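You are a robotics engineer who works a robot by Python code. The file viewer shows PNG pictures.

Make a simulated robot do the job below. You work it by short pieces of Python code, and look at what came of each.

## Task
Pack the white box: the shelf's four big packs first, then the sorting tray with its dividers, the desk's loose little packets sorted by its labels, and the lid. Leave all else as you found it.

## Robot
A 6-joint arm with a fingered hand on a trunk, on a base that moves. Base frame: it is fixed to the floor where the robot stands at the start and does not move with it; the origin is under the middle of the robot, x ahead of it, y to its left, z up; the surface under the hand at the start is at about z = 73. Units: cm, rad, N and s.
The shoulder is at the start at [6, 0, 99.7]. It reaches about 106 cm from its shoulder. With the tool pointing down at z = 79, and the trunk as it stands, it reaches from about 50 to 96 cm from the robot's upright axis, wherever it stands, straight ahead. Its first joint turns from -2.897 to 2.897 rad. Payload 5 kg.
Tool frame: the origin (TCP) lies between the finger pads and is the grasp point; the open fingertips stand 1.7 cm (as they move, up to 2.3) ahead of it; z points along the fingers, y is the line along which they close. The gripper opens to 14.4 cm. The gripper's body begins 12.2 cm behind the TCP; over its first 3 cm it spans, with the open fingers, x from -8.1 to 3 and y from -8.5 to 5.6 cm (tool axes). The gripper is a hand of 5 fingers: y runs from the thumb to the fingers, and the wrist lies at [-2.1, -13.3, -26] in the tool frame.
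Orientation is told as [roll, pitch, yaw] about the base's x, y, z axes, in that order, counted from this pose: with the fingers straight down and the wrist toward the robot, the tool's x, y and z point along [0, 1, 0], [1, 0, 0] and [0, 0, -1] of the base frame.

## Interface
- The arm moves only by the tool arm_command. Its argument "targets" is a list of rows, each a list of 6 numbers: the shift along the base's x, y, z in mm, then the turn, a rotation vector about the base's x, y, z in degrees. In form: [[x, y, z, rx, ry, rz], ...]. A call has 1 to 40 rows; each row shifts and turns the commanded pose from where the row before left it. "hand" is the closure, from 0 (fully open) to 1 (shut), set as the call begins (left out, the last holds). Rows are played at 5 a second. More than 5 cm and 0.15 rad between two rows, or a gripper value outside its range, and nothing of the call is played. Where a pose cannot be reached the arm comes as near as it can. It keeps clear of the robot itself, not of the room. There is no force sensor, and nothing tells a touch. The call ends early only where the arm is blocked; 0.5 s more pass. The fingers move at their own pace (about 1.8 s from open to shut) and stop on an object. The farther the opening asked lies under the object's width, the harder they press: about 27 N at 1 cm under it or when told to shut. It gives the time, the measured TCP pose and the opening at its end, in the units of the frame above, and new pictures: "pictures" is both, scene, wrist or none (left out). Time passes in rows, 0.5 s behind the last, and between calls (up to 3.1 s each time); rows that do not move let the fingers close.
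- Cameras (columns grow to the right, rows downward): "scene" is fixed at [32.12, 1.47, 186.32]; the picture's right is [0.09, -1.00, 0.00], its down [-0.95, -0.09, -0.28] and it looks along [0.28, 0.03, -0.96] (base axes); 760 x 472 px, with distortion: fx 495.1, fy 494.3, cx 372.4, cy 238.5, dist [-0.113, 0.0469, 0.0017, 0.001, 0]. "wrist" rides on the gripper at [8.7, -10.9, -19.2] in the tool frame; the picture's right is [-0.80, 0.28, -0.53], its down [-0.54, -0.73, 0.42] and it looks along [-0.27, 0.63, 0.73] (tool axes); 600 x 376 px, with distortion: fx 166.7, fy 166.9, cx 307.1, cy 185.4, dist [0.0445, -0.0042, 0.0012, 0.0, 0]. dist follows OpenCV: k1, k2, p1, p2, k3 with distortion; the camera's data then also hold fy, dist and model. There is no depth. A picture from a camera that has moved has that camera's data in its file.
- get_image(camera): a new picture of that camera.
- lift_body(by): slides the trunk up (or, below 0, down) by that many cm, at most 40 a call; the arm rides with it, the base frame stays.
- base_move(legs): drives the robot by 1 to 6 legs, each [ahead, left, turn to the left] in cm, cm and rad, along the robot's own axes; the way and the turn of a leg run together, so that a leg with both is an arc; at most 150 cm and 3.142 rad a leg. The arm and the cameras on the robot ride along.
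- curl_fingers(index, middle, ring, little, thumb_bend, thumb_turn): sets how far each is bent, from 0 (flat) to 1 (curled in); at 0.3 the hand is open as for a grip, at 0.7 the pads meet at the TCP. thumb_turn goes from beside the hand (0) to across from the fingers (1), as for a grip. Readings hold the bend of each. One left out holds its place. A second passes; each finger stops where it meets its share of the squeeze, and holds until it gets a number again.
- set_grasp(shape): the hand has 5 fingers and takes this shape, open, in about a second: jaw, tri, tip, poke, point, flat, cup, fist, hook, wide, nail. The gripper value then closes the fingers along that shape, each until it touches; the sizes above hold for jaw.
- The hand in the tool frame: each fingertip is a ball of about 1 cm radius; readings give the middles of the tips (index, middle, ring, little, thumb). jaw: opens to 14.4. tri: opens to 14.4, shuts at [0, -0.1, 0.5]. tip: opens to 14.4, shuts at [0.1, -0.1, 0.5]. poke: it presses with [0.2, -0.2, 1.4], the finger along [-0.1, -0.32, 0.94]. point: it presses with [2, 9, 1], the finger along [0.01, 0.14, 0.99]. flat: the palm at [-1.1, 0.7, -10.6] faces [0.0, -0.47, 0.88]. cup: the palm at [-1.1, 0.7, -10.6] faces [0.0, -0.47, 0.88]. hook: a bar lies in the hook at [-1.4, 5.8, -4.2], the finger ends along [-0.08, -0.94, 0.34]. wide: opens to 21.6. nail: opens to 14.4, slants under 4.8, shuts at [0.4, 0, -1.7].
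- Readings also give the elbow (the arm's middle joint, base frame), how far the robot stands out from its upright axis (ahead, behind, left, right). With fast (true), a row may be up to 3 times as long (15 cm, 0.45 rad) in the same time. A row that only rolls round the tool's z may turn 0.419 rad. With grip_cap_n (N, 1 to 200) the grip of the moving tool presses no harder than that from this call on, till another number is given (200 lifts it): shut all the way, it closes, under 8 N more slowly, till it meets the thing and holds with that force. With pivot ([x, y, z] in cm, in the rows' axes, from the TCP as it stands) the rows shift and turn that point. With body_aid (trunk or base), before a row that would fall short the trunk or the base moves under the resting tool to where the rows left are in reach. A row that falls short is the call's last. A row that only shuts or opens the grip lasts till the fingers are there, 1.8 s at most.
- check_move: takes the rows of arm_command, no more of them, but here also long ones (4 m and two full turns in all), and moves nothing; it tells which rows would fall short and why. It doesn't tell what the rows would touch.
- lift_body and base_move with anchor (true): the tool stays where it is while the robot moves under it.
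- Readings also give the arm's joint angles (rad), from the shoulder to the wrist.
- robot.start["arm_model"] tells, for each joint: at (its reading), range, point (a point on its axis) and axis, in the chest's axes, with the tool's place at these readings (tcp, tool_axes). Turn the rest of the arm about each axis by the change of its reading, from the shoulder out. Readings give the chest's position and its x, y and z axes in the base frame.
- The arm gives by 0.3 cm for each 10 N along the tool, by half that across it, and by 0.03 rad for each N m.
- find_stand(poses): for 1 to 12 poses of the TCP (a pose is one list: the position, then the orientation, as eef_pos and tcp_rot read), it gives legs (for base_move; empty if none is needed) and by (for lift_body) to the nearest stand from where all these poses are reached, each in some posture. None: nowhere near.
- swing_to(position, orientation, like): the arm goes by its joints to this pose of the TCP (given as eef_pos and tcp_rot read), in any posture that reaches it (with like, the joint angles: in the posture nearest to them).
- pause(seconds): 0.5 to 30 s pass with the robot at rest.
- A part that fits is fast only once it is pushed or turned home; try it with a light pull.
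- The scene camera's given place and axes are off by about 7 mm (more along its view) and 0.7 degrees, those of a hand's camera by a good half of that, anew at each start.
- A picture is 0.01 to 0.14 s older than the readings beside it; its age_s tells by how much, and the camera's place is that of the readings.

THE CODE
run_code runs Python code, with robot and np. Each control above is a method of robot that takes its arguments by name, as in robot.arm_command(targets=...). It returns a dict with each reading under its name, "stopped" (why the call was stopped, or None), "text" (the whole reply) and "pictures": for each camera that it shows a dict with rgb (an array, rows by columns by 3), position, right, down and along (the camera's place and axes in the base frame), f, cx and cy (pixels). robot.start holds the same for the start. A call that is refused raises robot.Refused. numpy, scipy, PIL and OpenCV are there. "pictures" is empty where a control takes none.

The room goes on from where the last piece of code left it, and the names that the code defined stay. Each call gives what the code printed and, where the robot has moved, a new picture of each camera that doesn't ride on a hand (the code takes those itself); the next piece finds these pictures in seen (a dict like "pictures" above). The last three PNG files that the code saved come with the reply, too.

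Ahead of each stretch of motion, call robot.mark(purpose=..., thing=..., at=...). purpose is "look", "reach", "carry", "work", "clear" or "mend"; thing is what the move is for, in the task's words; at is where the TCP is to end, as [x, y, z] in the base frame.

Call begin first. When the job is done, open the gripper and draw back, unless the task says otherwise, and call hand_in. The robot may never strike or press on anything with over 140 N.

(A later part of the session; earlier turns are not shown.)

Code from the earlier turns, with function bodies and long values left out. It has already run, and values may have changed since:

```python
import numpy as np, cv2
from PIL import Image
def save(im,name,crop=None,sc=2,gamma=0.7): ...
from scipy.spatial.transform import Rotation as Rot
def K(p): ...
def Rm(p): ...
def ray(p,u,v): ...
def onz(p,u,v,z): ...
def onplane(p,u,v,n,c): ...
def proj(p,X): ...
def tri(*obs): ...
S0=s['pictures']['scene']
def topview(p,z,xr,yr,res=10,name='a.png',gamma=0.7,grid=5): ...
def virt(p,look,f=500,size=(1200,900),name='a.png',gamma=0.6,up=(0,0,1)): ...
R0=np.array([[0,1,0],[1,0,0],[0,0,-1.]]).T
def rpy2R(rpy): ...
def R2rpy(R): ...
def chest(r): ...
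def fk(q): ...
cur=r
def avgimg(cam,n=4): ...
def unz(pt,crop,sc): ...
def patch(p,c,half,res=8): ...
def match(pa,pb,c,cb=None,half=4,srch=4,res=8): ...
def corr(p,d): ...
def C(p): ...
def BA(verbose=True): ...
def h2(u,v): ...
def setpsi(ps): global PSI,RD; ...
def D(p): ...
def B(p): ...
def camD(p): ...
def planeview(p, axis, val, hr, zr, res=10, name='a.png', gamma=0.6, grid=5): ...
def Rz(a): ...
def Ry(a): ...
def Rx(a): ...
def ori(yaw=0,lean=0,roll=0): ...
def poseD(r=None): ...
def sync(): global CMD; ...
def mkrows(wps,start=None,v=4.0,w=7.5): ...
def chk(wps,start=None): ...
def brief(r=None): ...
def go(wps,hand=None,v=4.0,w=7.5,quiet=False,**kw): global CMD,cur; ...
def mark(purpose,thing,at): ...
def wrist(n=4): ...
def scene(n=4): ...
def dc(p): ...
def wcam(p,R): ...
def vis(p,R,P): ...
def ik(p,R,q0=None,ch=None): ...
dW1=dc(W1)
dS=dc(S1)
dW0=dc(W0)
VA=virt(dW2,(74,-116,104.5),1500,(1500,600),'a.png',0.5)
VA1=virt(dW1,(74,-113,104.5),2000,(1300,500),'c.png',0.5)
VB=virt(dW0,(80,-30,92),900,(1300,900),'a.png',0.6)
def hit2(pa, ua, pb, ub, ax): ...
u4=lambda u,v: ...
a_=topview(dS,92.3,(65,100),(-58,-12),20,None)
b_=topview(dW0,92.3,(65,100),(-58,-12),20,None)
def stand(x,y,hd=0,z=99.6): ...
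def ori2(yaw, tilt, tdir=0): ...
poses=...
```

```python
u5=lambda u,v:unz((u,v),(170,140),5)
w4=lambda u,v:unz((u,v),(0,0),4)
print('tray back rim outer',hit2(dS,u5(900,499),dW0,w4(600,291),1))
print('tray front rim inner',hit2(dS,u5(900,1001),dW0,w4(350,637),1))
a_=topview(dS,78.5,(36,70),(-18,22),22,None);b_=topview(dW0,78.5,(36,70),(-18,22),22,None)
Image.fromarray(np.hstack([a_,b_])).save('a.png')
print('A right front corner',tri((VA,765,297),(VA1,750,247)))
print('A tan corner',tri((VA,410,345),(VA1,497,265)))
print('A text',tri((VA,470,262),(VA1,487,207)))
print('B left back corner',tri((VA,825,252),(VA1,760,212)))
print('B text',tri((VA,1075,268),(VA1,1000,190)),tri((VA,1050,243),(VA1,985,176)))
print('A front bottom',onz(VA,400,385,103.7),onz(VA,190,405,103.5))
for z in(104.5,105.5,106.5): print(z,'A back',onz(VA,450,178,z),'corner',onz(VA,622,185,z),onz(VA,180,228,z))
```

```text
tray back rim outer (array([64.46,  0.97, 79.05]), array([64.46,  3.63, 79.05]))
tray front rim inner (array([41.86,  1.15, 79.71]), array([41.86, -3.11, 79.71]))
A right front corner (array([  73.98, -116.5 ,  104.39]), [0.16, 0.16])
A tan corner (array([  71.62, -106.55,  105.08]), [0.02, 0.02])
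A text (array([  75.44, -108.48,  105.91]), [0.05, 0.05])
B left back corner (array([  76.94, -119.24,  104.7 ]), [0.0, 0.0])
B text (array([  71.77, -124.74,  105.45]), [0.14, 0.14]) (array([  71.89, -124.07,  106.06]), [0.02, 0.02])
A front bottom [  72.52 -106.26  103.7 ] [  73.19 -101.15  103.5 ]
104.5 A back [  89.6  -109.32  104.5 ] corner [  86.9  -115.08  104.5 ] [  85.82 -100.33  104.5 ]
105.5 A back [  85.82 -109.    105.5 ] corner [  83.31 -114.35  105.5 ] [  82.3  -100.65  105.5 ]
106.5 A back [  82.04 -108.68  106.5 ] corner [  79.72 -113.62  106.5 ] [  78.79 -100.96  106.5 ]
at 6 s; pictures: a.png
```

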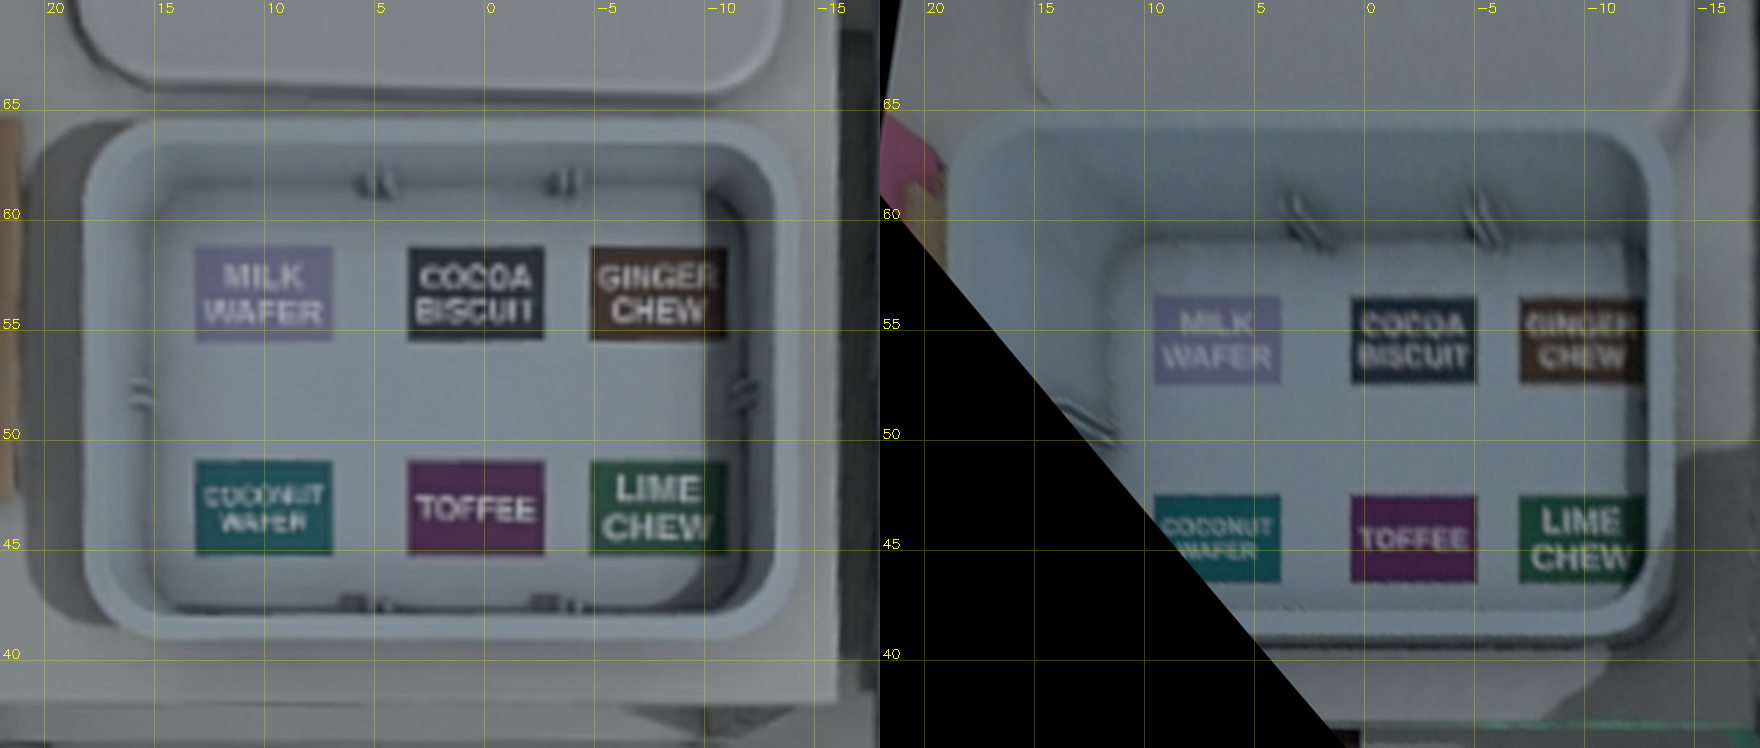

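```python
ENV={'desk':((35.7,96,-138.5,-18.5,70,73)),'side':(38,96,-16.5,39,0,73.5),'wall':(96.3,110,-200,100,0,250),
'shL':(65.7,96,-99,-97.9,73,132.6),'shR':(65.7,96,-137.5,-136.4,73,132.6),'sh0':(65.7,96,-137,-98,73,74.2),'sh1':(65.7,96,-137,-98,102,103.2),'sh2':(65.7,96,-137,-98,131.4,132.6),'shB':(94.6,96,-137,-98,73,132),
'boxF':(70.7,71.9,-51.5,-18.9,83,91.6),'boxB':(93.5,94.5,-51.5,-18.9,83,91.6),'boxL':(70.7,94.5,-20.2,-18.9,83,91.6),'boxR':(70.7,94.5,-51.5,-50.2,83,91.6),
'boxF2':(71.5,72.8,-51,-19.5,73,83),'boxB2':(92.8,94,-51,-19.5,73,83),'boxL2':(71.5,94,-21.3,-19.5,73,83),'boxR2':(71.5,94,-51,-49.2,73,83),
'wshelf':(74.8,96,-16.1,36,102,103.2),'sheet1':(76,84,-15,30,103,112),'sheet2':(81,96,-15,30,112,135),'tub1':(61,73,-97,-81,73,78.5),'tub2':(42,58,-101,-89,73,78.5),'choc':(53,60,-112.5,-103,73,74.4)}
def handsph(tips):
    t=np.array(tips,float);S_=[]
    kn=np.array([[1.6,4,-9.6],[-1.0,4.3,-9.8],[-3.6,4,-10],[-6.1,3,-10.8]])
    for i in range(4):
        S_.append((*t[i],1.0,'tip%d'%i));m=(t[i]+kn[i])/2;d=t[i]-kn[i];L=np.linalg.norm(d);n=np.array([0,d[2],-d[1]])/L
        bl=max(0.2,np.sqrt(max(0,(6.1 if i<3 else 5.3)**2-(L/2)**2))*0.75)
        S_.append((*(m+n*bl),1.25,'pip%d'%i));S_.append((*((m+t[i])/2+n*bl*0.85),1.15,'dip%d'%i));S_.append((*kn[i],1.7,'kn%d'%i))
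    S_.append((*t[4],1.0,'ttip'));tb=np.array([1,-4.3,-11]);S_.append((*tb,2.3,'tbase'))
    d=t[4]-tb;n=np.array([0,-d[2],d[1]])/np.linalg.norm(d)
    S_.append((*(tb+d*0.45+n*0.8),1.8,'tmid'));S_.append((*(tb+d*0.75+n*0.6),1.25,'tip_'))
    for x in(0.6,-2.4,-5.6):
        for y,z in((1.8,-12),(-2,-14),(-5.5,-16)): S_.append((x,y,z,2.6,'body'))
    S_+=[(-2.1,-9.1,-20.4,3.4,'flange'),(-2.1,-11.2,-23.2,3.8,'link'),(-2.1,-13.3,-26,5.2,'wrist'),(9.0,-11.5,-19.9,2.0,'cam'),(4.5,-10.3,-20,1.0,'brk')]
    return np.array([a[:4] for a in S_]),[a[4] for a in S_]
def jawtips(op):
    g=op/2+1;z=np.interp(g,[1,4.5,8.2,10,12.3],[0.5,1.2,0.5,-0.5,-2.2])
    return [[0.9,g,z],[-1.6,g,z+.1],[-3.9,g,z-.5],[-6.1,g,z-2.8],[0,-g,z-.2]]
def bdist(P,b):
    lo=np.array(b[0::2]);hi=np.array(b[1::2]);d=np.maximum(lo-P,P-hi);return np.linalg.norm(np.maximum(d,0),axis=1)+np.minimum(d.max(1),0)
def sim(wps,op=14.4,ch=None,start=None,q0=None,tips=None,thr=1.5,v=4.0,skip=(),show=True):
    p,R=start or CMD;q=np.array(cur['joint angles'] if q0 is None else q0);H,nm=handsph(tips or jawtips(op))
    for wi,wp in enumerate(wps):
        p2=np.array(wp[0],float) if wp[0] is not None else p;R2=wp[1] if len(wp)>1 and wp[1] is not None else R
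        rv=Rot.from_matrix(R2@R.T).as_rotvec();n=max(1,int(np.ceil(max(np.linalg.norm(p2-p)/v,np.linalg.norm(rv)/0.13))))
        worst={};me=0;mdq=0;m6=9
        for i in range(1,n+1):
            pp=p+(p2-p)*i/n;RR=Rot.from_rotvec(rv*i/n).as_matrix()@R
            qn,e,pts=ik(pp,RR,q,ch);mdq=max(mdq,abs(qn-q).max());q=qn;me=max(me,e);m6=min(m6,abs(q[5]))
            P=np.vstack([H[:,:3]@RR.T+pp,[pts[3]+(pts[5]-pts[3])*s_ for s_ in np.linspace(0,0.9,8)]]);rad=np.r_[H[:,3],[5.2]*8];names=nm+['fore']*8
            for k,b in ENV.items():
                if k in skip: continue
                d=bdist(P,b)-rad;j=d.argmin()
                if d[j]<thr and d[j]<worst.get(k,(9,))[0]: worst[k]=(round(float(d[j]),1),names[j])
        if show: print(wi,p2,'err %.1f dq %.2f min|q6| %.2f'%(me,mdq,m6),q,worst)
        p,R=p2,R2
    return (p,R),q
for zt in (99.6,106):
    ch=stand(10.5,-77,-1.6,zt);print('trunk',zt)
    q0=ik(*CMD,None,ch)[0]
    st,q=sim([((54,-124,84),ori2(-90,18)),((60,-126,79),),((67,-126.5,76.3),)],op=12,ch=ch,q0=q0)
    sim([((66,-126.5,79),),((52,-124,86),),((50,-95,98),ori2(-20,10)),((70,-50,103),ori2(60,5)),((85,-31,100),ori2(90,0)),((85,-30,79),)],op=8,ch=ch,start=st,q0=q)
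```

```text
trunk 99.6
0 [  54. -124.   84.] err 0.0 dq 0.98 min|q6| 0.11 [ 0.86  0.2   0.    2.13 -1.07  0.26  1.65] {}
1 [  60. -126.   79.] err 0.0 dq 0.13 min|q6| 0.27 [ 0.79  0.42  0.    1.97 -1.33  0.29  1.96] {}
2 [  67.  -126.5   76.3] err 0.0 dq 0.10 min|q6| 0.32 [ 0.7   0.58  0.    1.79 -1.29  0.36  1.94] {'sh1': (0.6, 'cam'), 'desk': (0.9, 'tip2'), 'shR': (0.8, 'dip0'), 'sh0': (-0.2, 'tip1')}
0 [  66.  -126.5   79. ] err 0.0 dq 0.13 min|q6| 0.37 [ 0.71  0.52  0.    1.81 -1.17  0.37  1.81] {'sh1': (-0.7, 'cam')}
1 [  52. -124.   86.] err 0.0 dq 0.18 min|q6| 0.27 [ 0.89  0.14  0.    2.15 -0.88  0.27  1.43] {'sh1': (-1.2, 'cam')}
2 [ 50. -95.  98.] err 0.0 dq 0.49 min|q6| 0.16 [ 0.74 -0.64  0.    2.53  0.45  0.7  -0.98] {}
3 [ 70. -50. 103.] err 0.0 dq 0.13 min|q6| 0.68 [-0.33  0.11  0.    1.69  0.3   0.97 -1.3 ] {}
4 [ 85. -31. 100.] err 3.9 dq 0.50 min|q6| 1.03 [-0.46  1.13  0.    0.21  0.06  1.71 -1.62] {}
5 [ 85. -30.  79.] err 3.2 dq 0.04 min|q6| 1.49 [-0.47  1.39  0.    0.21  0.17  1.49 -1.66] {'boxB': (0.3, 'body'), 'boxB2': (0.6, 'dip3'), 'boxL2': (0.9, 'pip0')}
trunk 106
0 [  54. -124.   84.] err 2.7 dq 1.70 min|q6| 0.02 [ 0.86  0.33  0.    2.15  1.47 -0.22 -0.64] {}
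1 [  60. -126.   79.] err 0.0 dq 0.07 min|q6| 0.24 [ 0.79  0.55  0.    1.97  1.42 -0.28 -0.5 ] {}
2 [  67.  -126.5   76.3] err 0.0 dq 0.13 min|q6| 0.31 [ 0.7   0.71  0.    1.78  1.67 -0.33 -0.65] {'sh1': (0.6, 'cam'), 'desk': (0.9, 'tip2'), 'shR': (0.8, 'dip0'), 'sh0': (-0.2, 'tip1')}
0 [  66.  -126.5   79. ] err 0.0 dq 0.12 min|q6| 0.33 [ 0.71  0.64  0.    1.81  1.77 -0.33 -0.77] {'sh1': (-0.7, 'cam')}
1 [  52. -124.   86.] err 0.0 dq 0.11 min|q6| 0.19 [ 0.89  0.26  0.    2.19  1.62 -0.19 -0.83] {'sh1': (-1.2, 'cam')}
2 [ 50. -95.  98.] err 2.0 dq 1.09 min|q6| 0.06 [ 0.74 -0.5   0.    2.57 -2.22 -0.58  2.3 ] {}
3 [ 70. -50. 103.] err 1.9 dq 0.13 min|q6| 0.50 [-0.33  0.15  0.    1.81 -2.29 -0.82  2.19] {}
4 [ 85. -31. 100.] err 2.6 dq 0.47 min|q6| 0.89 [-0.46  1.21  0.    0.21 -2.05 -1.66  2.51] {}
5 [ 85. -30.  79.] err 2.1 dq 0.05 min|q6| 1.41 [-0.47  1.47  0.    0.21 -2.12 -1.41  2.27] {'boxB': (0.3, 'body'), 'boxB2': (0.6, 'dip3'), 'boxL2': (0.9, 'pip0')}
at 6 s; pictures: none, as the robot has not moved
```

```python
for zt in (94,99.6):
    ch=stand(11,-61,-1.6,zt);print('trunk',zt)
    q0=ik(*CMD,None,ch)[0]
    st,q=sim([((50,-125,82),ori2(-90,24)),((60,-126,78),ori2(-90,20)),((67,-126,76.3),)],op=11,ch=ch,q0=q0)
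    sim([((66.5,-126,77.5),),((57,-125,79),),((46,-112,92),ori2(-75,25)),((52,-85,100),ori2(-75,25)),((72,-52,101),ori2(-85,25)),((80,-41,98),ori2(-90,22)),((80,-41,77),ori2(-90,20))],op=8,ch=ch,start=st,q0=q)
```

```text
trunk 94
0 [  50. -125.   82.] err 0.0 dq 0.35 min|q6| 0.28 [1.16 0.43 0.   1.73 0.25 0.28 0.18] {}
1 [  60. -126.   78.] err 0.0 dq 0.27 min|q6| 0.28 [ 0.99  0.63  0.    1.51 -0.38  0.35  0.84] {}
2 [  67.  -126.    76.3] err 0.0 dq 0.09 min|q6| 0.38 [ 0.89  0.76  0.    1.33 -0.53  0.43  1.  ] {'sh1': (1.1, 'cam'), 'desk': (0.7, 'tip2'), 'sh0': (-0.3, 'tip1')}
0 [  66.5 -126.    77.5] err 0.0 dq 0.03 min|q6| 0.44 [ 0.9   0.73  0.    1.34 -0.5   0.44  0.96] {'sh0': (0.6, 'tip1'), 'sh1': (0.7, 'cam')}
1 [  57. -125.   79.] err 0.0 dq 0.10 min|q6| 0.32 [ 1.02  0.55  0.    1.6  -0.32  0.32  0.77] {'sh1': (0.3, 'cam')}
2 [  46. -112.   92.] err 0.0 dq 0.29 min|q6| 0.25 [ 1.22 -0.03  0.    2.1   0.73  0.42 -0.58] {}
3 [ 52. -85. 100.] err 0.0 dq 0.23 min|q6| 0.40 [ 0.52 -0.67  0.    2.41 -0.63  0.73  0.98] {}
4 [ 72. -52. 101.] err 0.0 dq 0.23 min|q6| 0.84 [-0.52  0.06  0.    1.75 -1.3   1.61  1.84] {}
5 [ 80. -41.  98.] err 0.0 dq 0.16 min|q6| 1.67 [-0.61  0.49  0.    1.23 -1.33  1.87  1.75] {}
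6 [ 80. -41.  77.] err 0.0 dq 0.08 min|q6| 1.48 [-0.6   0.67  0.    1.46 -1.19  1.48  2.17] {'boxF': (-2.5, 'body'), 'boxR': (1.2, 'pip2'), 'boxF2': (-1.7, 'pip3'), 'boxR2': (0.2, 'pip2'), 'desk': (1.1, 'tip2')}
trunk 99.6
0 [  50. -125.   82.] err 0.0 dq 0.45 min|q6| 0.16 [ 1.16  0.51  0.    1.76  0.54  0.16 -0.06] {}
1 [  60. -126.   78.] err 0.0 dq 0.47 min|q6| 0.15 [ 0.99  0.71  0.    1.53 -0.49  0.24  1.01] {}
2 [  67.  -126.    76.3] err 0.0 dq 0.10 min|q6| 0.28 [ 0.89  0.84  0.    1.35 -0.63  0.33  1.15] {'sh1': (1.1, 'cam'), 'desk': (0.7, 'tip2'), 'sh0': (-0.3, 'tip1')}
0 [  66.5 -126.    77.5] err 0.0 dq 0.04 min|q6| 0.34 [ 0.9   0.81  0.    1.36 -0.6   0.34  1.11] {'sh0': (0.6, 'tip1'), 'sh1': (0.7, 'cam')}
1 [  57. -125.   79.] err 0.0 dq 0.10 min|q6| 0.20 [ 1.02  0.64  0.    1.62 -0.43  0.2   0.94] {'sh1': (0.3, 'cam')}
2 [  46. -112.   92.] err 0.0 dq 0.55 min|q6| 0.12 [ 1.22  0.05  0.    2.17  1.12  0.34 -0.95] {}
3 [ 52. -85. 100.] err 0.0 dq 0.38 min|q6| 0.25 [ 0.52 -0.64  0.    2.53 -0.7   0.57  1.15] {}
4 [ 72. -52. 101.] err 0.0 dq 0.25 min|q6| 0.70 [-0.52  0.09  0.    1.85 -1.28  1.5   1.99] {}
5 [ 80. -41.  98.] err 0.0 dq 0.15 min|q6| 1.55 [-0.61  0.51  0.    1.33 -1.27  1.74  1.9 ] {}
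6 [ 80. -41.  77.] err 0.0 dq 0.07 min|q6| 1.39 [-0.6   0.76  0.    1.47 -1.18  1.39  2.28] {'boxF': (-2.5, 'body'), 'boxR': (1.2, 'pip2'), 'boxF2': (-1.7, 'pip3'), 'boxR2': (0.2, 'pip2'), 'desk': (1.1, 'tip2')}
at 6 s; pictures: none, as the robot has not moved
```

```python
mark('reach',"big pack (upper left, teal)",(76,-108,104))
cur=robot.base_move(legs=[[15,-0.5,0]],anchor=True);print(cur['text']);sync()
cur=robot.set_grasp(shape='wide');print(cur['text']);sync()
print(D(cur['chest position']))
```

```text
clock: 9.9
eef_pos: [61.2, -112.84, 103.91]
tcp_rot: [-0.002, -0.317, -0.263]
opening: 14.39
shape: jaw
bend: [0.3, 0.3, 0.3, 0.3, 0.3, 0.97]
fingertips: [[0.94, 8.05, 0.49], [-1.6, 8.19, 0.61], [-3.96, 8.32, 0.0], [-6.09, 7.95, -2.71], [0.08, -8.31, 0.32]]
joint angles: [1.328, 0.25, 0.0, 1.621, 0.74, 1.07, -1.782]
elbow: [27.79, -71.09, 132.98]
trunk travel left (down, up): [-40.6, 18.4]
robot x, y, heading: [17.37, -60.01, 0.086]
stands out: [48.2, 31.9, 31.9, 66.1]
chest position: [17.64, -59.86, 99.67]
chest axes: [[0.9962, 0.087, -0.0001], [-0.087, 0.9962, 0.001], [0.0001, -0.001, 1.0]]
clock: 10.8
eef_pos: [61.19, -112.84, 103.92]
tcp_rot: [-0.002, -0.319, -0.263]
opening: 21.27
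shape: wide
bend: [0.15, 0.18, 0.13, 0.02, 0.0, 1.0]
fingertips: [[0.89, 11.5, -2.2], [-1.58, 11.31, -1.95], [-3.91, 11.8, -2.82], [-6.36, 10.74, -5.01], [-0.08, -11.8, -2.12]]
joint angles: [1.328, 0.25, 0.0, 1.621, 0.742, 1.07, -1.784]
elbow: [27.79, -71.09, 132.98]
trunk travel left (down, up): [-40.6, 18.4]
robot x, y, heading: [17.35, -60.01, 0.086]
stands out: [50.5, 31.9, 31.9, 67.0]
chest position: [17.63, -59.86, 99.67]
chest axes: [[0.9962, 0.087, -0.0001], [-0.087, 0.9962, 0.0011], [0.0002, -0.001, 1.0]]
[ 10.74 -61.47  99.67]
at 11 s; pictures: scene
```

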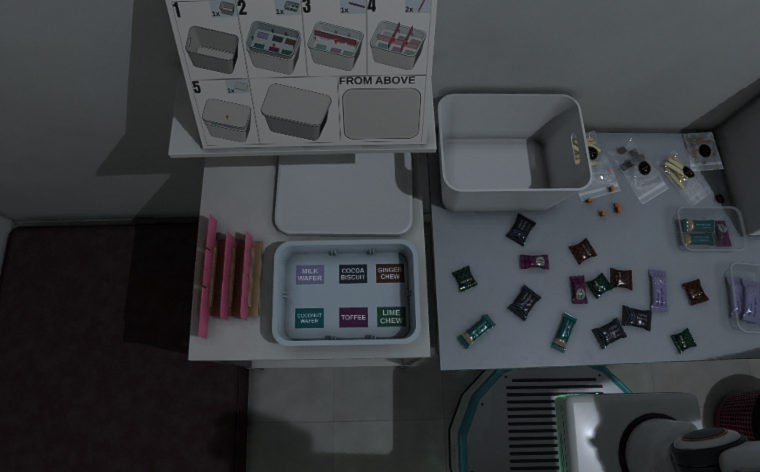

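```python
WIDE=[list(t) for t in cur['fingertips']]
def at(pt,R,tool): return (np.array(pt,float)-R@np.array(tool,float),R)
MID=WIDE[1]
w1=at((66,-111,110),ori(2,17),MID);w2=at((81,-109,109.3),ori(3,15),MID)
sim([w1,w2],tips=WIDE,thr=2.5)
go([w1,w2])
W3=wrist(8);dW3=dc(W3);print(dW3['position'])
save(W3['rgb'],'a.png',None,2.5,0.6)
topview(dW3,104.6,(58,96),(-135,-95),24,'b.png',0.5);
```

```text
0 [  55.71 -109.78  104.83] err 0.0 dq 0.08 min|q6| 1.15 [ 1.19  0.28  0.    1.55  0.6   1.38 -1.99] {}
1 [  70.51 -107.97  104.49] err 0.0 dq 0.08 min|q6| 1.21 [ 0.94  0.46  0.    1.29  0.57  1.21 -1.69] {}
t 13.6 tcp [  70.75 -107.97  104.53] err [ 0.24 -0.01  0.04] rot err [-0.12  0.15 -0.08] open 21.54 q [0.934, 0.461, 0.0, 1.283, 0.564, 1.204, -1.684] trunk [-40.6, 18.4]  
[ 54.92 -99.97 120.23]
at 14 s; pictures: scene, a.png, b.png
```

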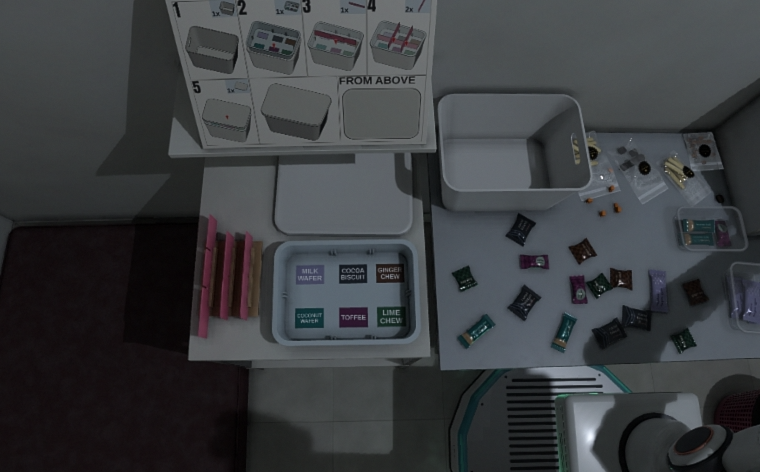

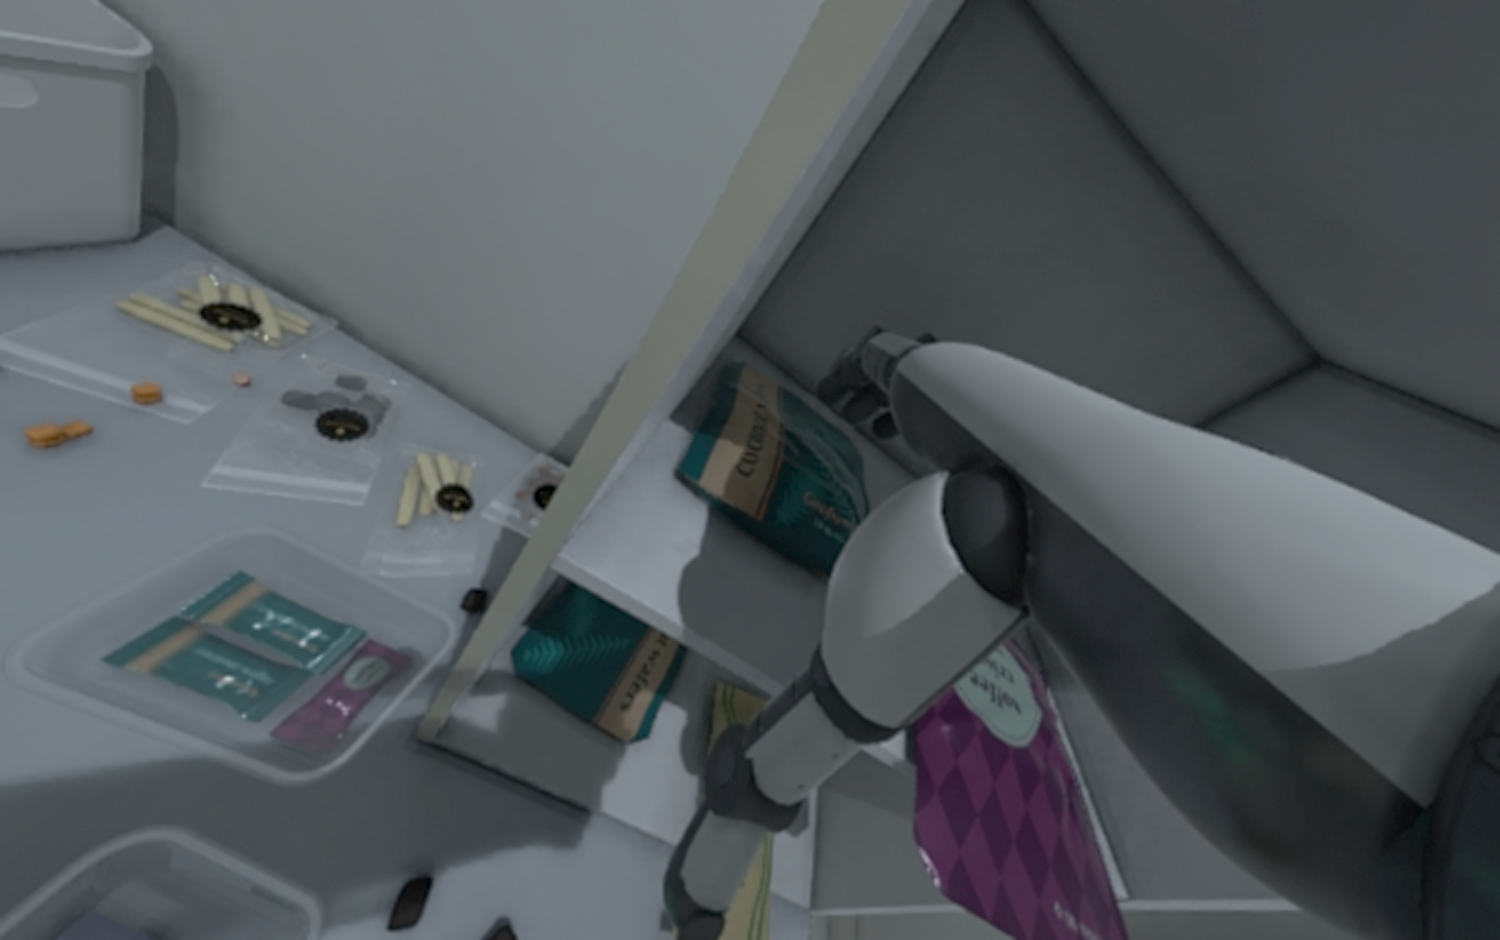

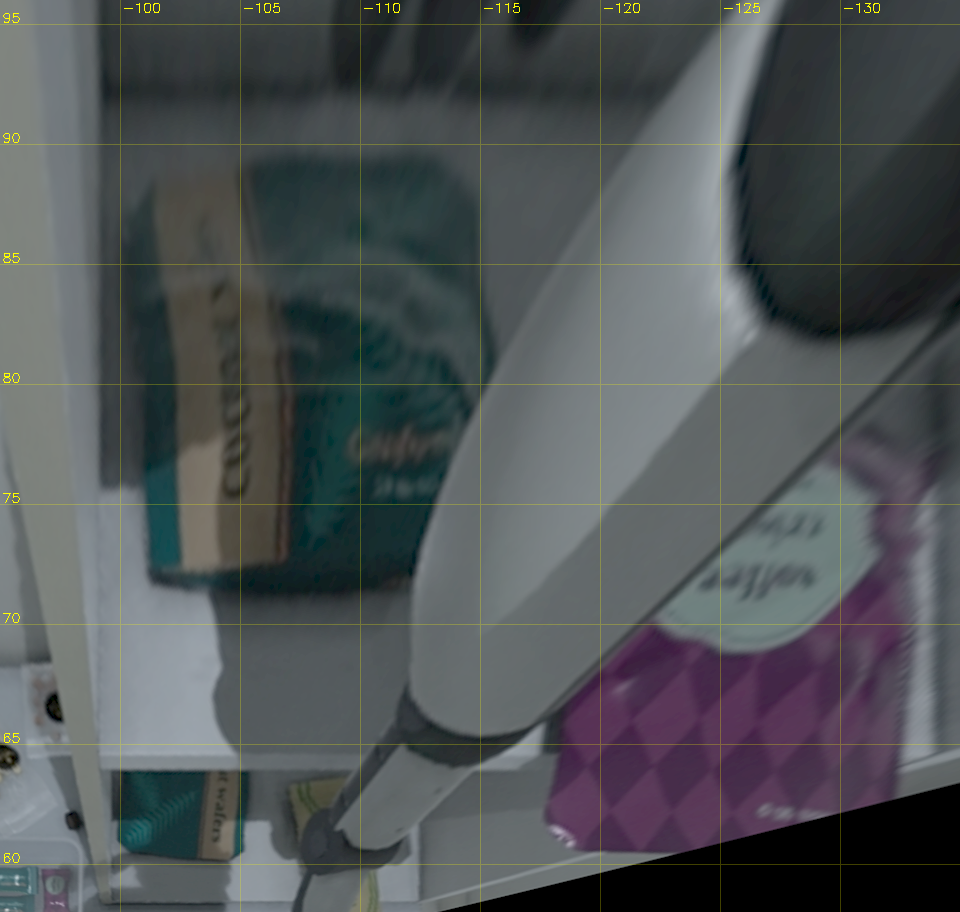

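```python
mark('work',"big pack (upper left): slide it to the shelf's edge",(65,-108,102))
w3=at((84,-109.3,107.6),ori(3,11),MID);w4=at((84,-109.3,105.9),ori(3,11),MID)
sim([w3,w4],tips=WIDE,thr=2.5)
go([w3,(*w4,1.0)]);print(cur['fingertips'],cur['bend'])
W4=wrist(4);dW4=dc(W4)
virt(dW4,(80,-108,105),900,(1000,800),'a.png',0.5);
```

```text
0 [  73.2  -108.28  103.53] err 0.0 dq 0.13 min|q6| 1.22 [ 0.89  0.55  0.    1.15  0.45  1.22 -1.57] {}
1 [  73.2  -108.28  101.83] err 0.0 dq 0.04 min|q6| 1.19 [ 0.89  0.55  0.    1.19  0.48  1.19 -1.6 ] {'sh1': (1.7, 'tip1')}
t 14.6 tcp [  73.28 -108.33  101.86] err [ 0.08 -0.05  0.03] rot err [-0.07  0.28 -0.11] open 21.54 q [0.883, 0.55, 0.0, 1.183, 0.468, 1.189, -1.587] trunk [-40.6, 18.4]  
[[0.88, 11.8, -2.47], [-1.58, 11.78, -2.41], [-3.88, 11.79, -2.88], [-6.45, 11.07, -5.46], [0.09, -12.01, -2.29]] [0.13, 0.15, 0.12, 0.0, 0.0, 1.0]
at 15 s; pictures: scene, a.png
```

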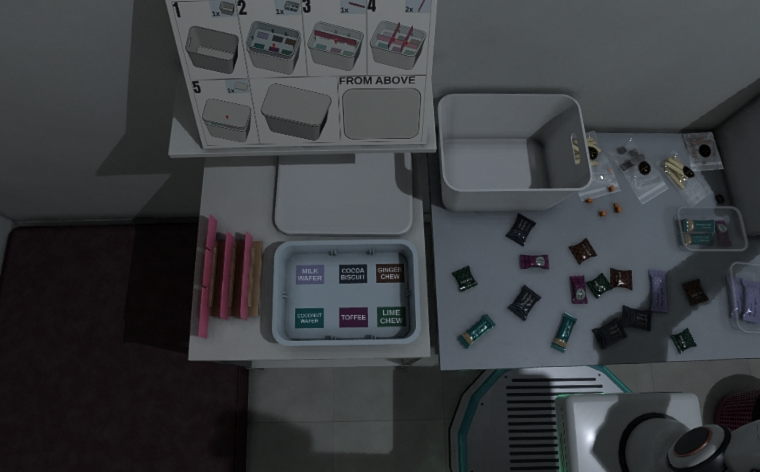

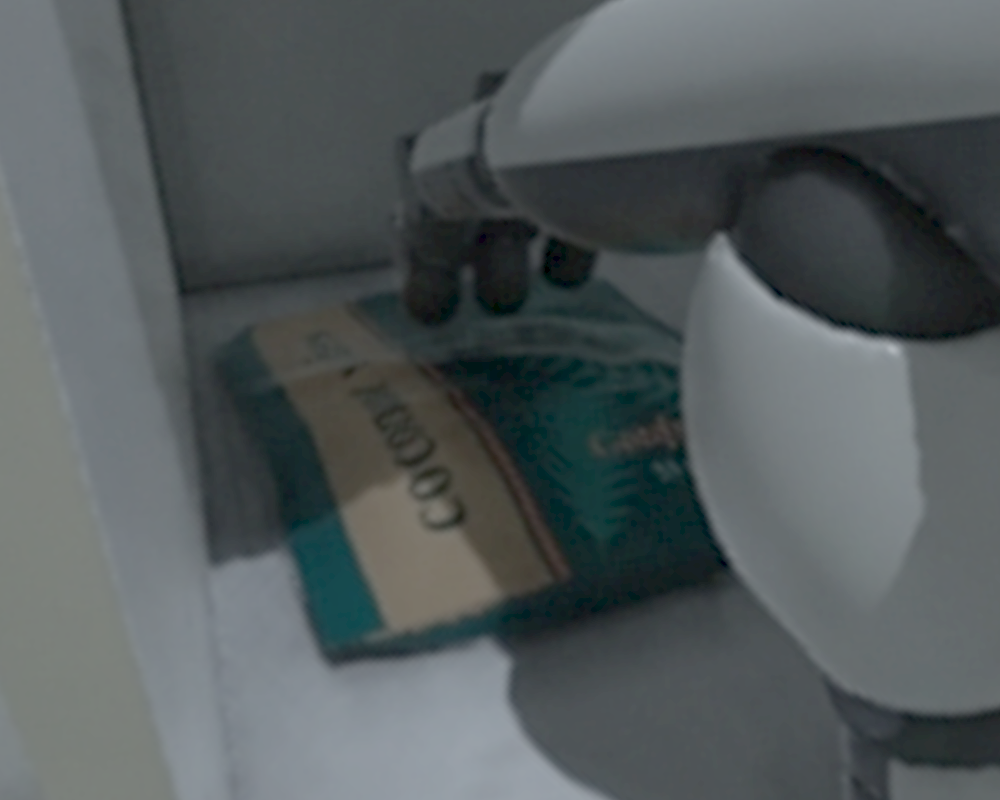

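```python
WIDE=[list(t) for t in cur['fingertips']];MID=WIDE[1]
def tipsW(r=None):
    r=r or cur;p,R=poseD(r);return np.array(r['fingertips'])@R.T+p
print(tipsW())
go([(CMD[0]+[0,0,-0.8],None,1.0)]);print(cur['fingertips'],cur['bend']);print(tipsW())
W4b=wrist(4);dW4b=dc(W4b)
virt(dW4b,(80,-108,105),900,(1000,800),'a.png',0.5);
```

```text
[[  84.35 -106.89  106.48]
 [  84.47 -109.34  106.42]
 [  84.51 -111.65  106.89]
 [  83.45 -114.27  109.29]
 [  61.06 -108.86  101.88]]
t 15.2 tcp [  73.35 -108.33  101.08] err [ 0.15 -0.05  0.05] rot err [-0.18  0.22 -0.02] open 21.54 q [0.883, 0.552, 0.0, 1.197, 0.482, 1.176, -1.597] trunk [-40.6, 18.4]  
[[0.88, 11.8, -2.47], [-1.58, 11.78, -2.41], [-3.88, 11.79, -2.88], [-6.45, 11.07, -5.46], [0.09, -12.01, -2.29]] [0.13, 0.15, 0.12, 0.0, 0.0, 1.0]
[[  84.42 -106.86  105.71]
 [  84.54 -109.32  105.65]
 [  84.58 -111.62  106.12]
 [  83.52 -114.24  108.53]
 [  61.13 -108.88  101.08]]
at 15 s; pictures: scene, a.png
```

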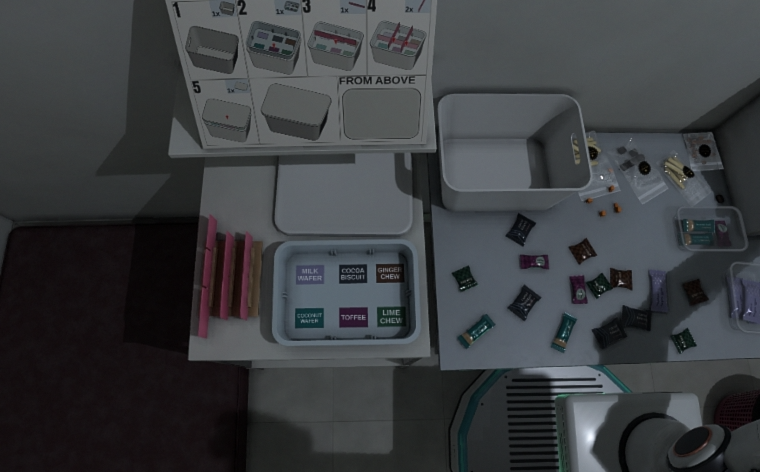

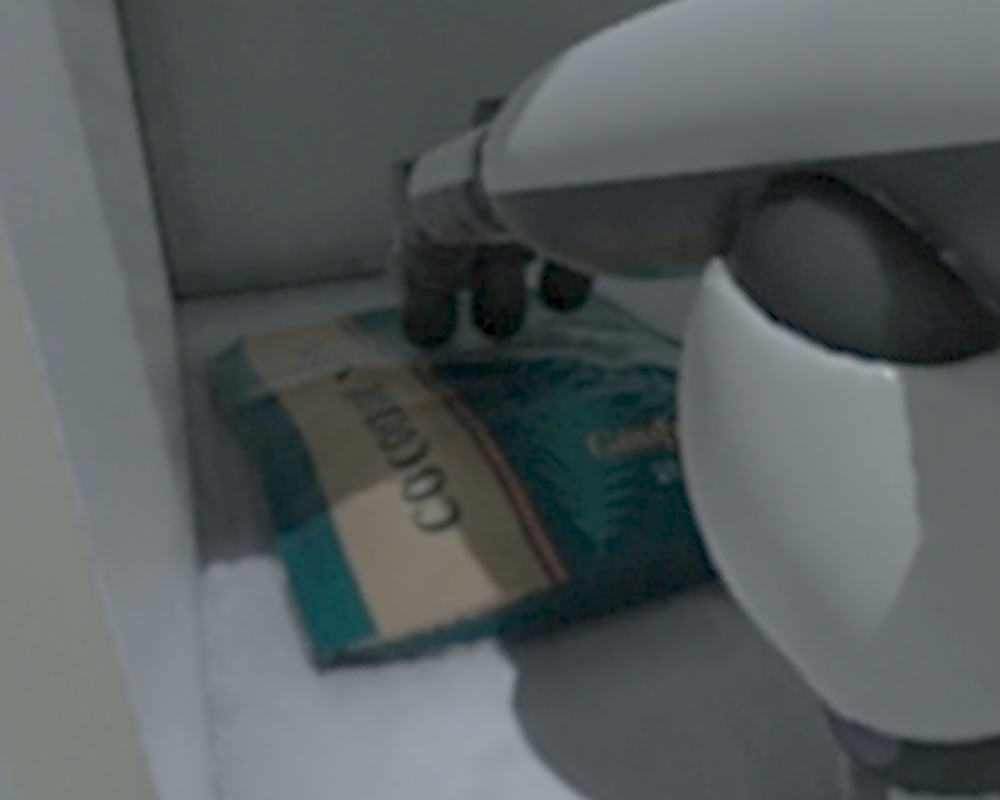

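```python
go([(CMD[0]+[-1,0,-0.15],None,1.0),(CMD[0]+[-8.5,0,-0.15],None,1.6)]);print(cur['fingertips'],cur['bend']);print(tipsW())
W5=wrist(6);dW5=dc(W5)
virt(dW5,(72,-108,105),900,(1000,800),'a.png',0.5);topview(dW5,104.6,(55,96),(-135,-95),24,'b.png',0.5);
```

```text
t 17.1 tcp [  64.81 -108.41  100.89] err [ 0.11 -0.13  0.01] rot err [-0.22 -0.07 -0.09] open 21.57 q [0.998, 0.405, 0.0, 1.424, 0.532, 1.21, -1.77] trunk [-40.6, 18.4]  
[[0.9, 11.62, -2.5], [-1.58, 11.78, -2.41], [-3.88, 11.79, -2.88], [-6.45, 11.07, -5.46], [0.09, -12.01, -2.29]] [0.14, 0.15, 0.12, 0.0, 0.0, 1.0]
[[  75.68 -106.94  105.57]
 [  75.98 -109.41  105.52]
 [  76.01 -111.71  105.99]
 [  74.94 -114.33  108.4 ]
 [  52.6  -108.95  100.83]]
at 17 s; pictures: scene, a.png, b.png
```

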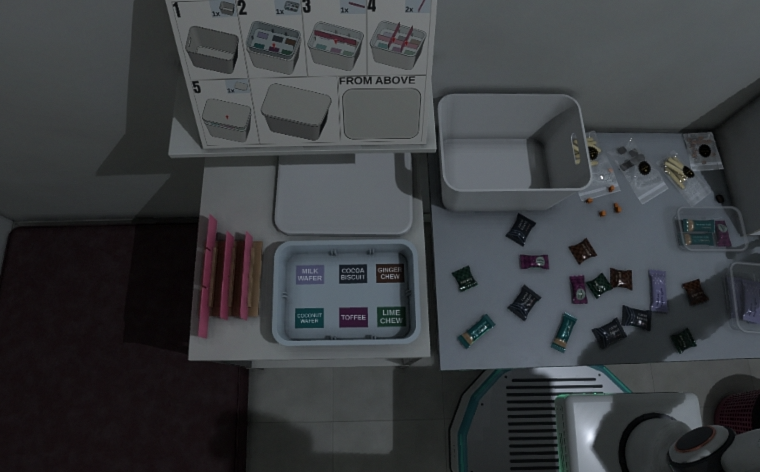

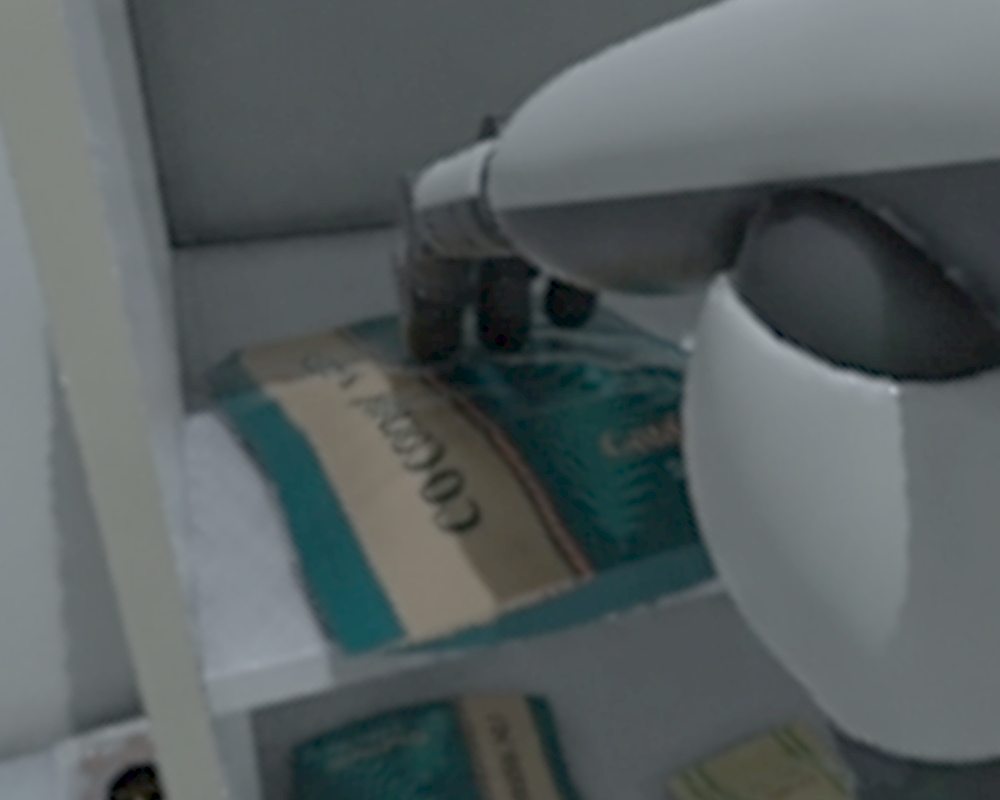

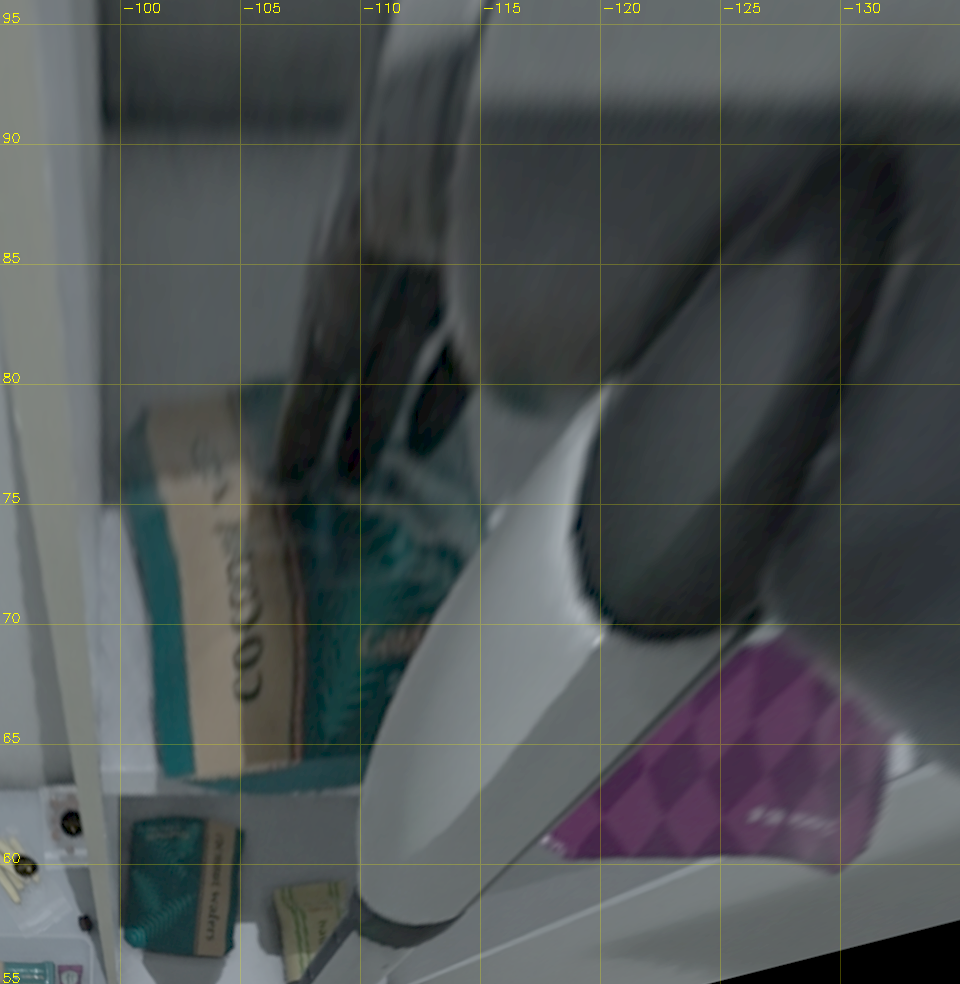

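```python
mark('reach',"big pack (upper left, teal)",(71.7,-107.8,103.8))
wa=at((77,-109.4,107.6),ori(3,11),MID);wb=at((83,-109.2,107.4),ori(3,6),MID);wc=((71.9,-107.8,103.7),ori(3,1.5))
sim([wa,wb,wc],tips=WIDE,thr=2.5)
go([(*wa,2.5),(*wb,2.5),(*wc,1.5)],hand=0.07);print(cur['fingertips'],cur['bend']);print(tipsW())
W6=wrist(6);dW6=dc(W6)
virt(dW6,(72,-108,105),700,(1000,800),'a.png',0.5);topview(dW6,104.6,(55,96),(-135,-95),24,'b.png',0.5);
```

```text
0 [  65.83 -108.4   102.99] err 0.0 dq 0.07 min|q6| 1.25 [ 0.99  0.42  0.    1.36  0.5   1.25 -1.72] {}
1 [  71.47 -108.22  103.77] err 0.0 dq 0.14 min|q6| 1.26 [ 0.88  0.55  0.    1.1   0.31  1.3  -1.52] {}
2 [  71.9 -107.8  103.7] err 0.0 dq 0.13 min|q6| 1.37 [ 0.85  0.59  0.    1.01  0.19  1.37 -1.44] {'sh1': (2.2, 'tip1')}
t 19.3 tcp [  71.89 -107.99  103.69] err [-0.01 -0.19 -0.01] rot err [-0.02  0.35 -0.16] open 20.09 q [0.843, 0.593, 0.0, 1.009, 0.178, 1.37, -1.436] trunk [-40.6, 18.4]  
[[0.75, 11.02, -1.66], [-1.47, 10.99, -1.64], [-3.97, 11.17, -2.17], [-6.38, 10.61, -4.83], [0.02, -11.17, -1.82]] [0.18, 0.19, 0.16, 0.04, 0.0, 1.0]
[[  82.82 -106.7   105.57]
 [  82.9  -108.92  105.55]
 [  83.19 -111.41  106.08]
 [  82.7  -113.84  108.73]
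 [  60.7  -108.53  105.29]]
at 19 s; pictures: scene, a.png, b.png
```

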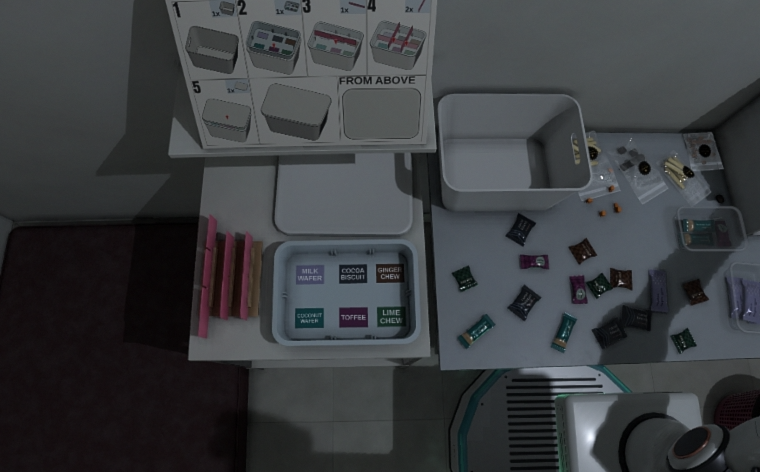

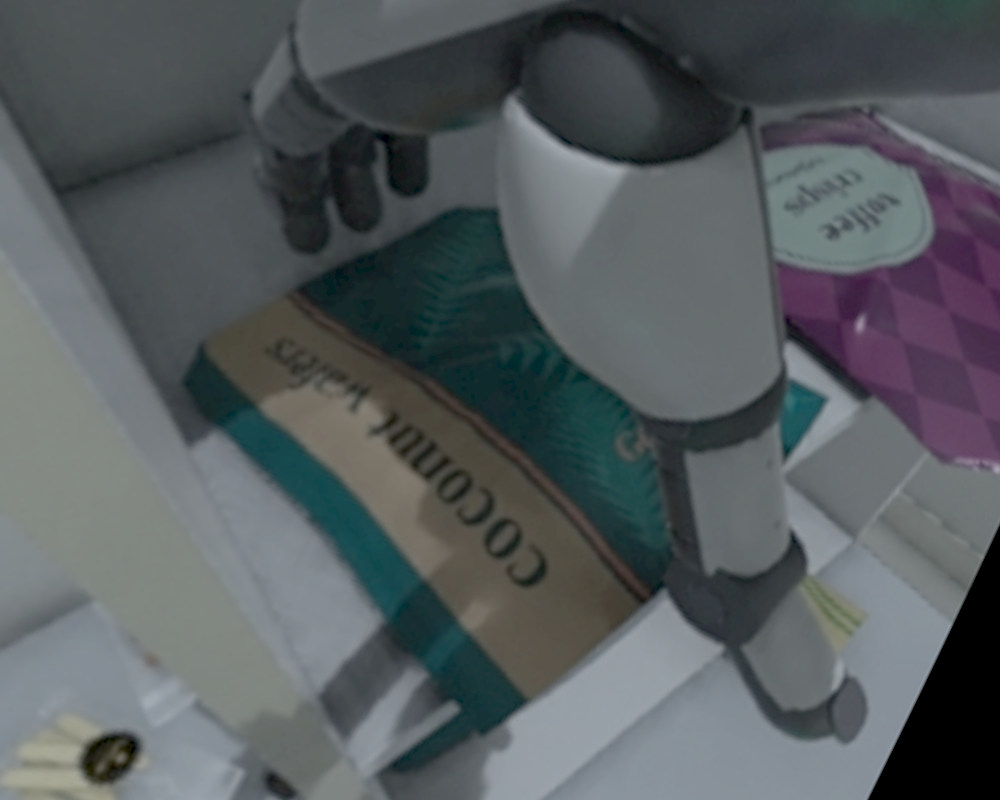

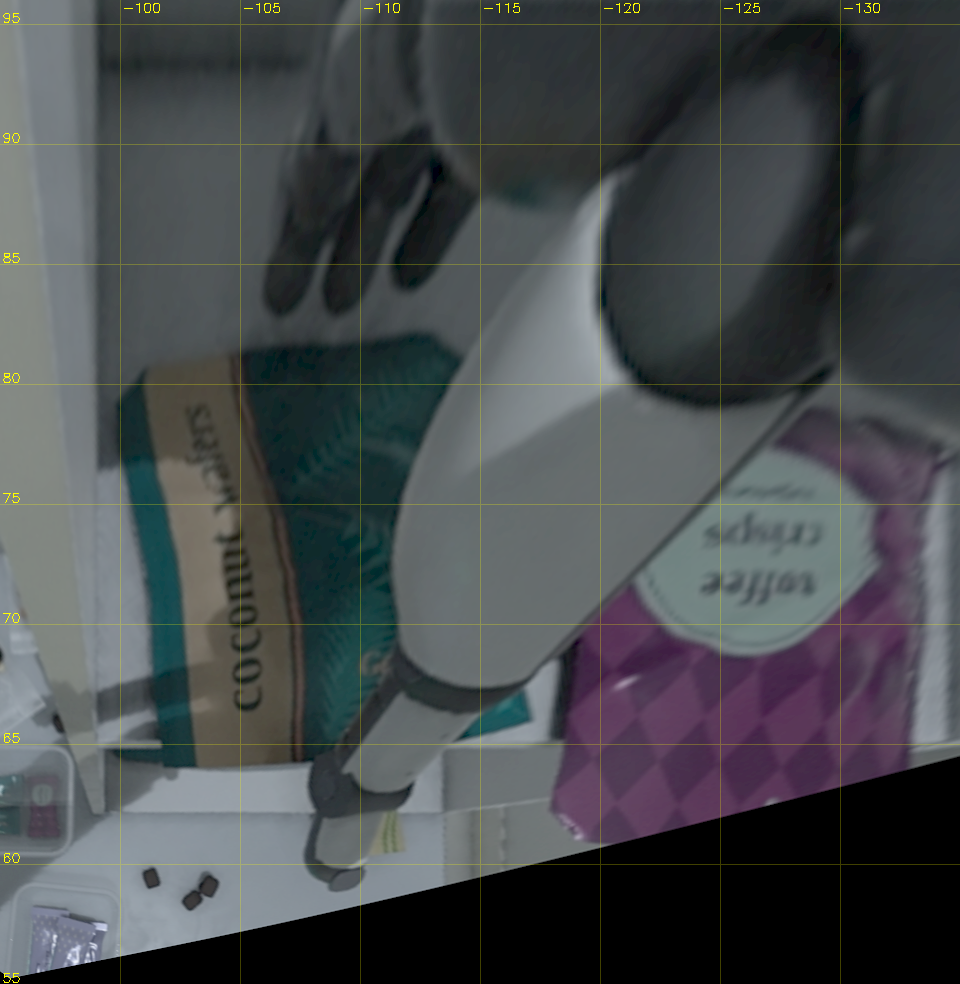

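```python
go([(CMD[0]+[0.3,0,0.1],None,1.0)],hand=1-16.8/21.6,grip_cap_n=15);print(cur['fingertips']);print(tipsW())
go([(CMD[0]+[0,0,1.1],None,2.0)],hand=1-13/21.6);print(cur['fingertips']);print(tipsW())
W7=wrist(4);dW7=dc(W7)
virt(dW7,(72,-108,105),700,(1000,800),'a.png',0.5);
```

```text
t 20.0 tcp [  72.32 -107.6   103.81] err [0.12 0.2  0.01] rot err [-0.01  0.24 -0.1 ] open 18.23 q [0.84, 0.6, 0.0, 0.993, 0.175, 1.375, -1.431] trunk [-40.6, 18.4]  
[[0.79, 9.59, -0.37], [-1.53, 9.72, -0.31], [-3.91, 9.7, -0.84], [-6.15, 9.17, -3.55], [-0.01, -9.79, -0.67]]
[[  81.85 -106.33  104.39]
 [  82.1  -108.64  104.33]
 [  82.19 -111.01  104.86]
 [  81.71 -113.28  107.56]
 [  62.54 -108.1   104.26]]
t 20.7 tcp [  72.33 -107.86  104.88] err [ 0.13 -0.06 -0.02] rot err [-0.07  0.29 -0.16] open 14.04 q [0.84, 0.604, 0.0, 0.96, 0.155, 1.405, -1.426] trunk [-40.6, 18.4]  
[[0.81, 7.7, 0.49], [-1.44, 7.7, 0.62], [-3.86, 7.64, -0.01], [-6.12, 7.81, -2.58], [-0.01, -8.7, 0.12]]
[[  79.99 -106.67  104.55]
 [  80.11 -108.92  104.42]
 [  80.15 -111.34  105.05]
 [  80.38 -113.59  107.63]
 [  63.65 -108.3   104.58]]
at 21 s; pictures: scene, a.png
```

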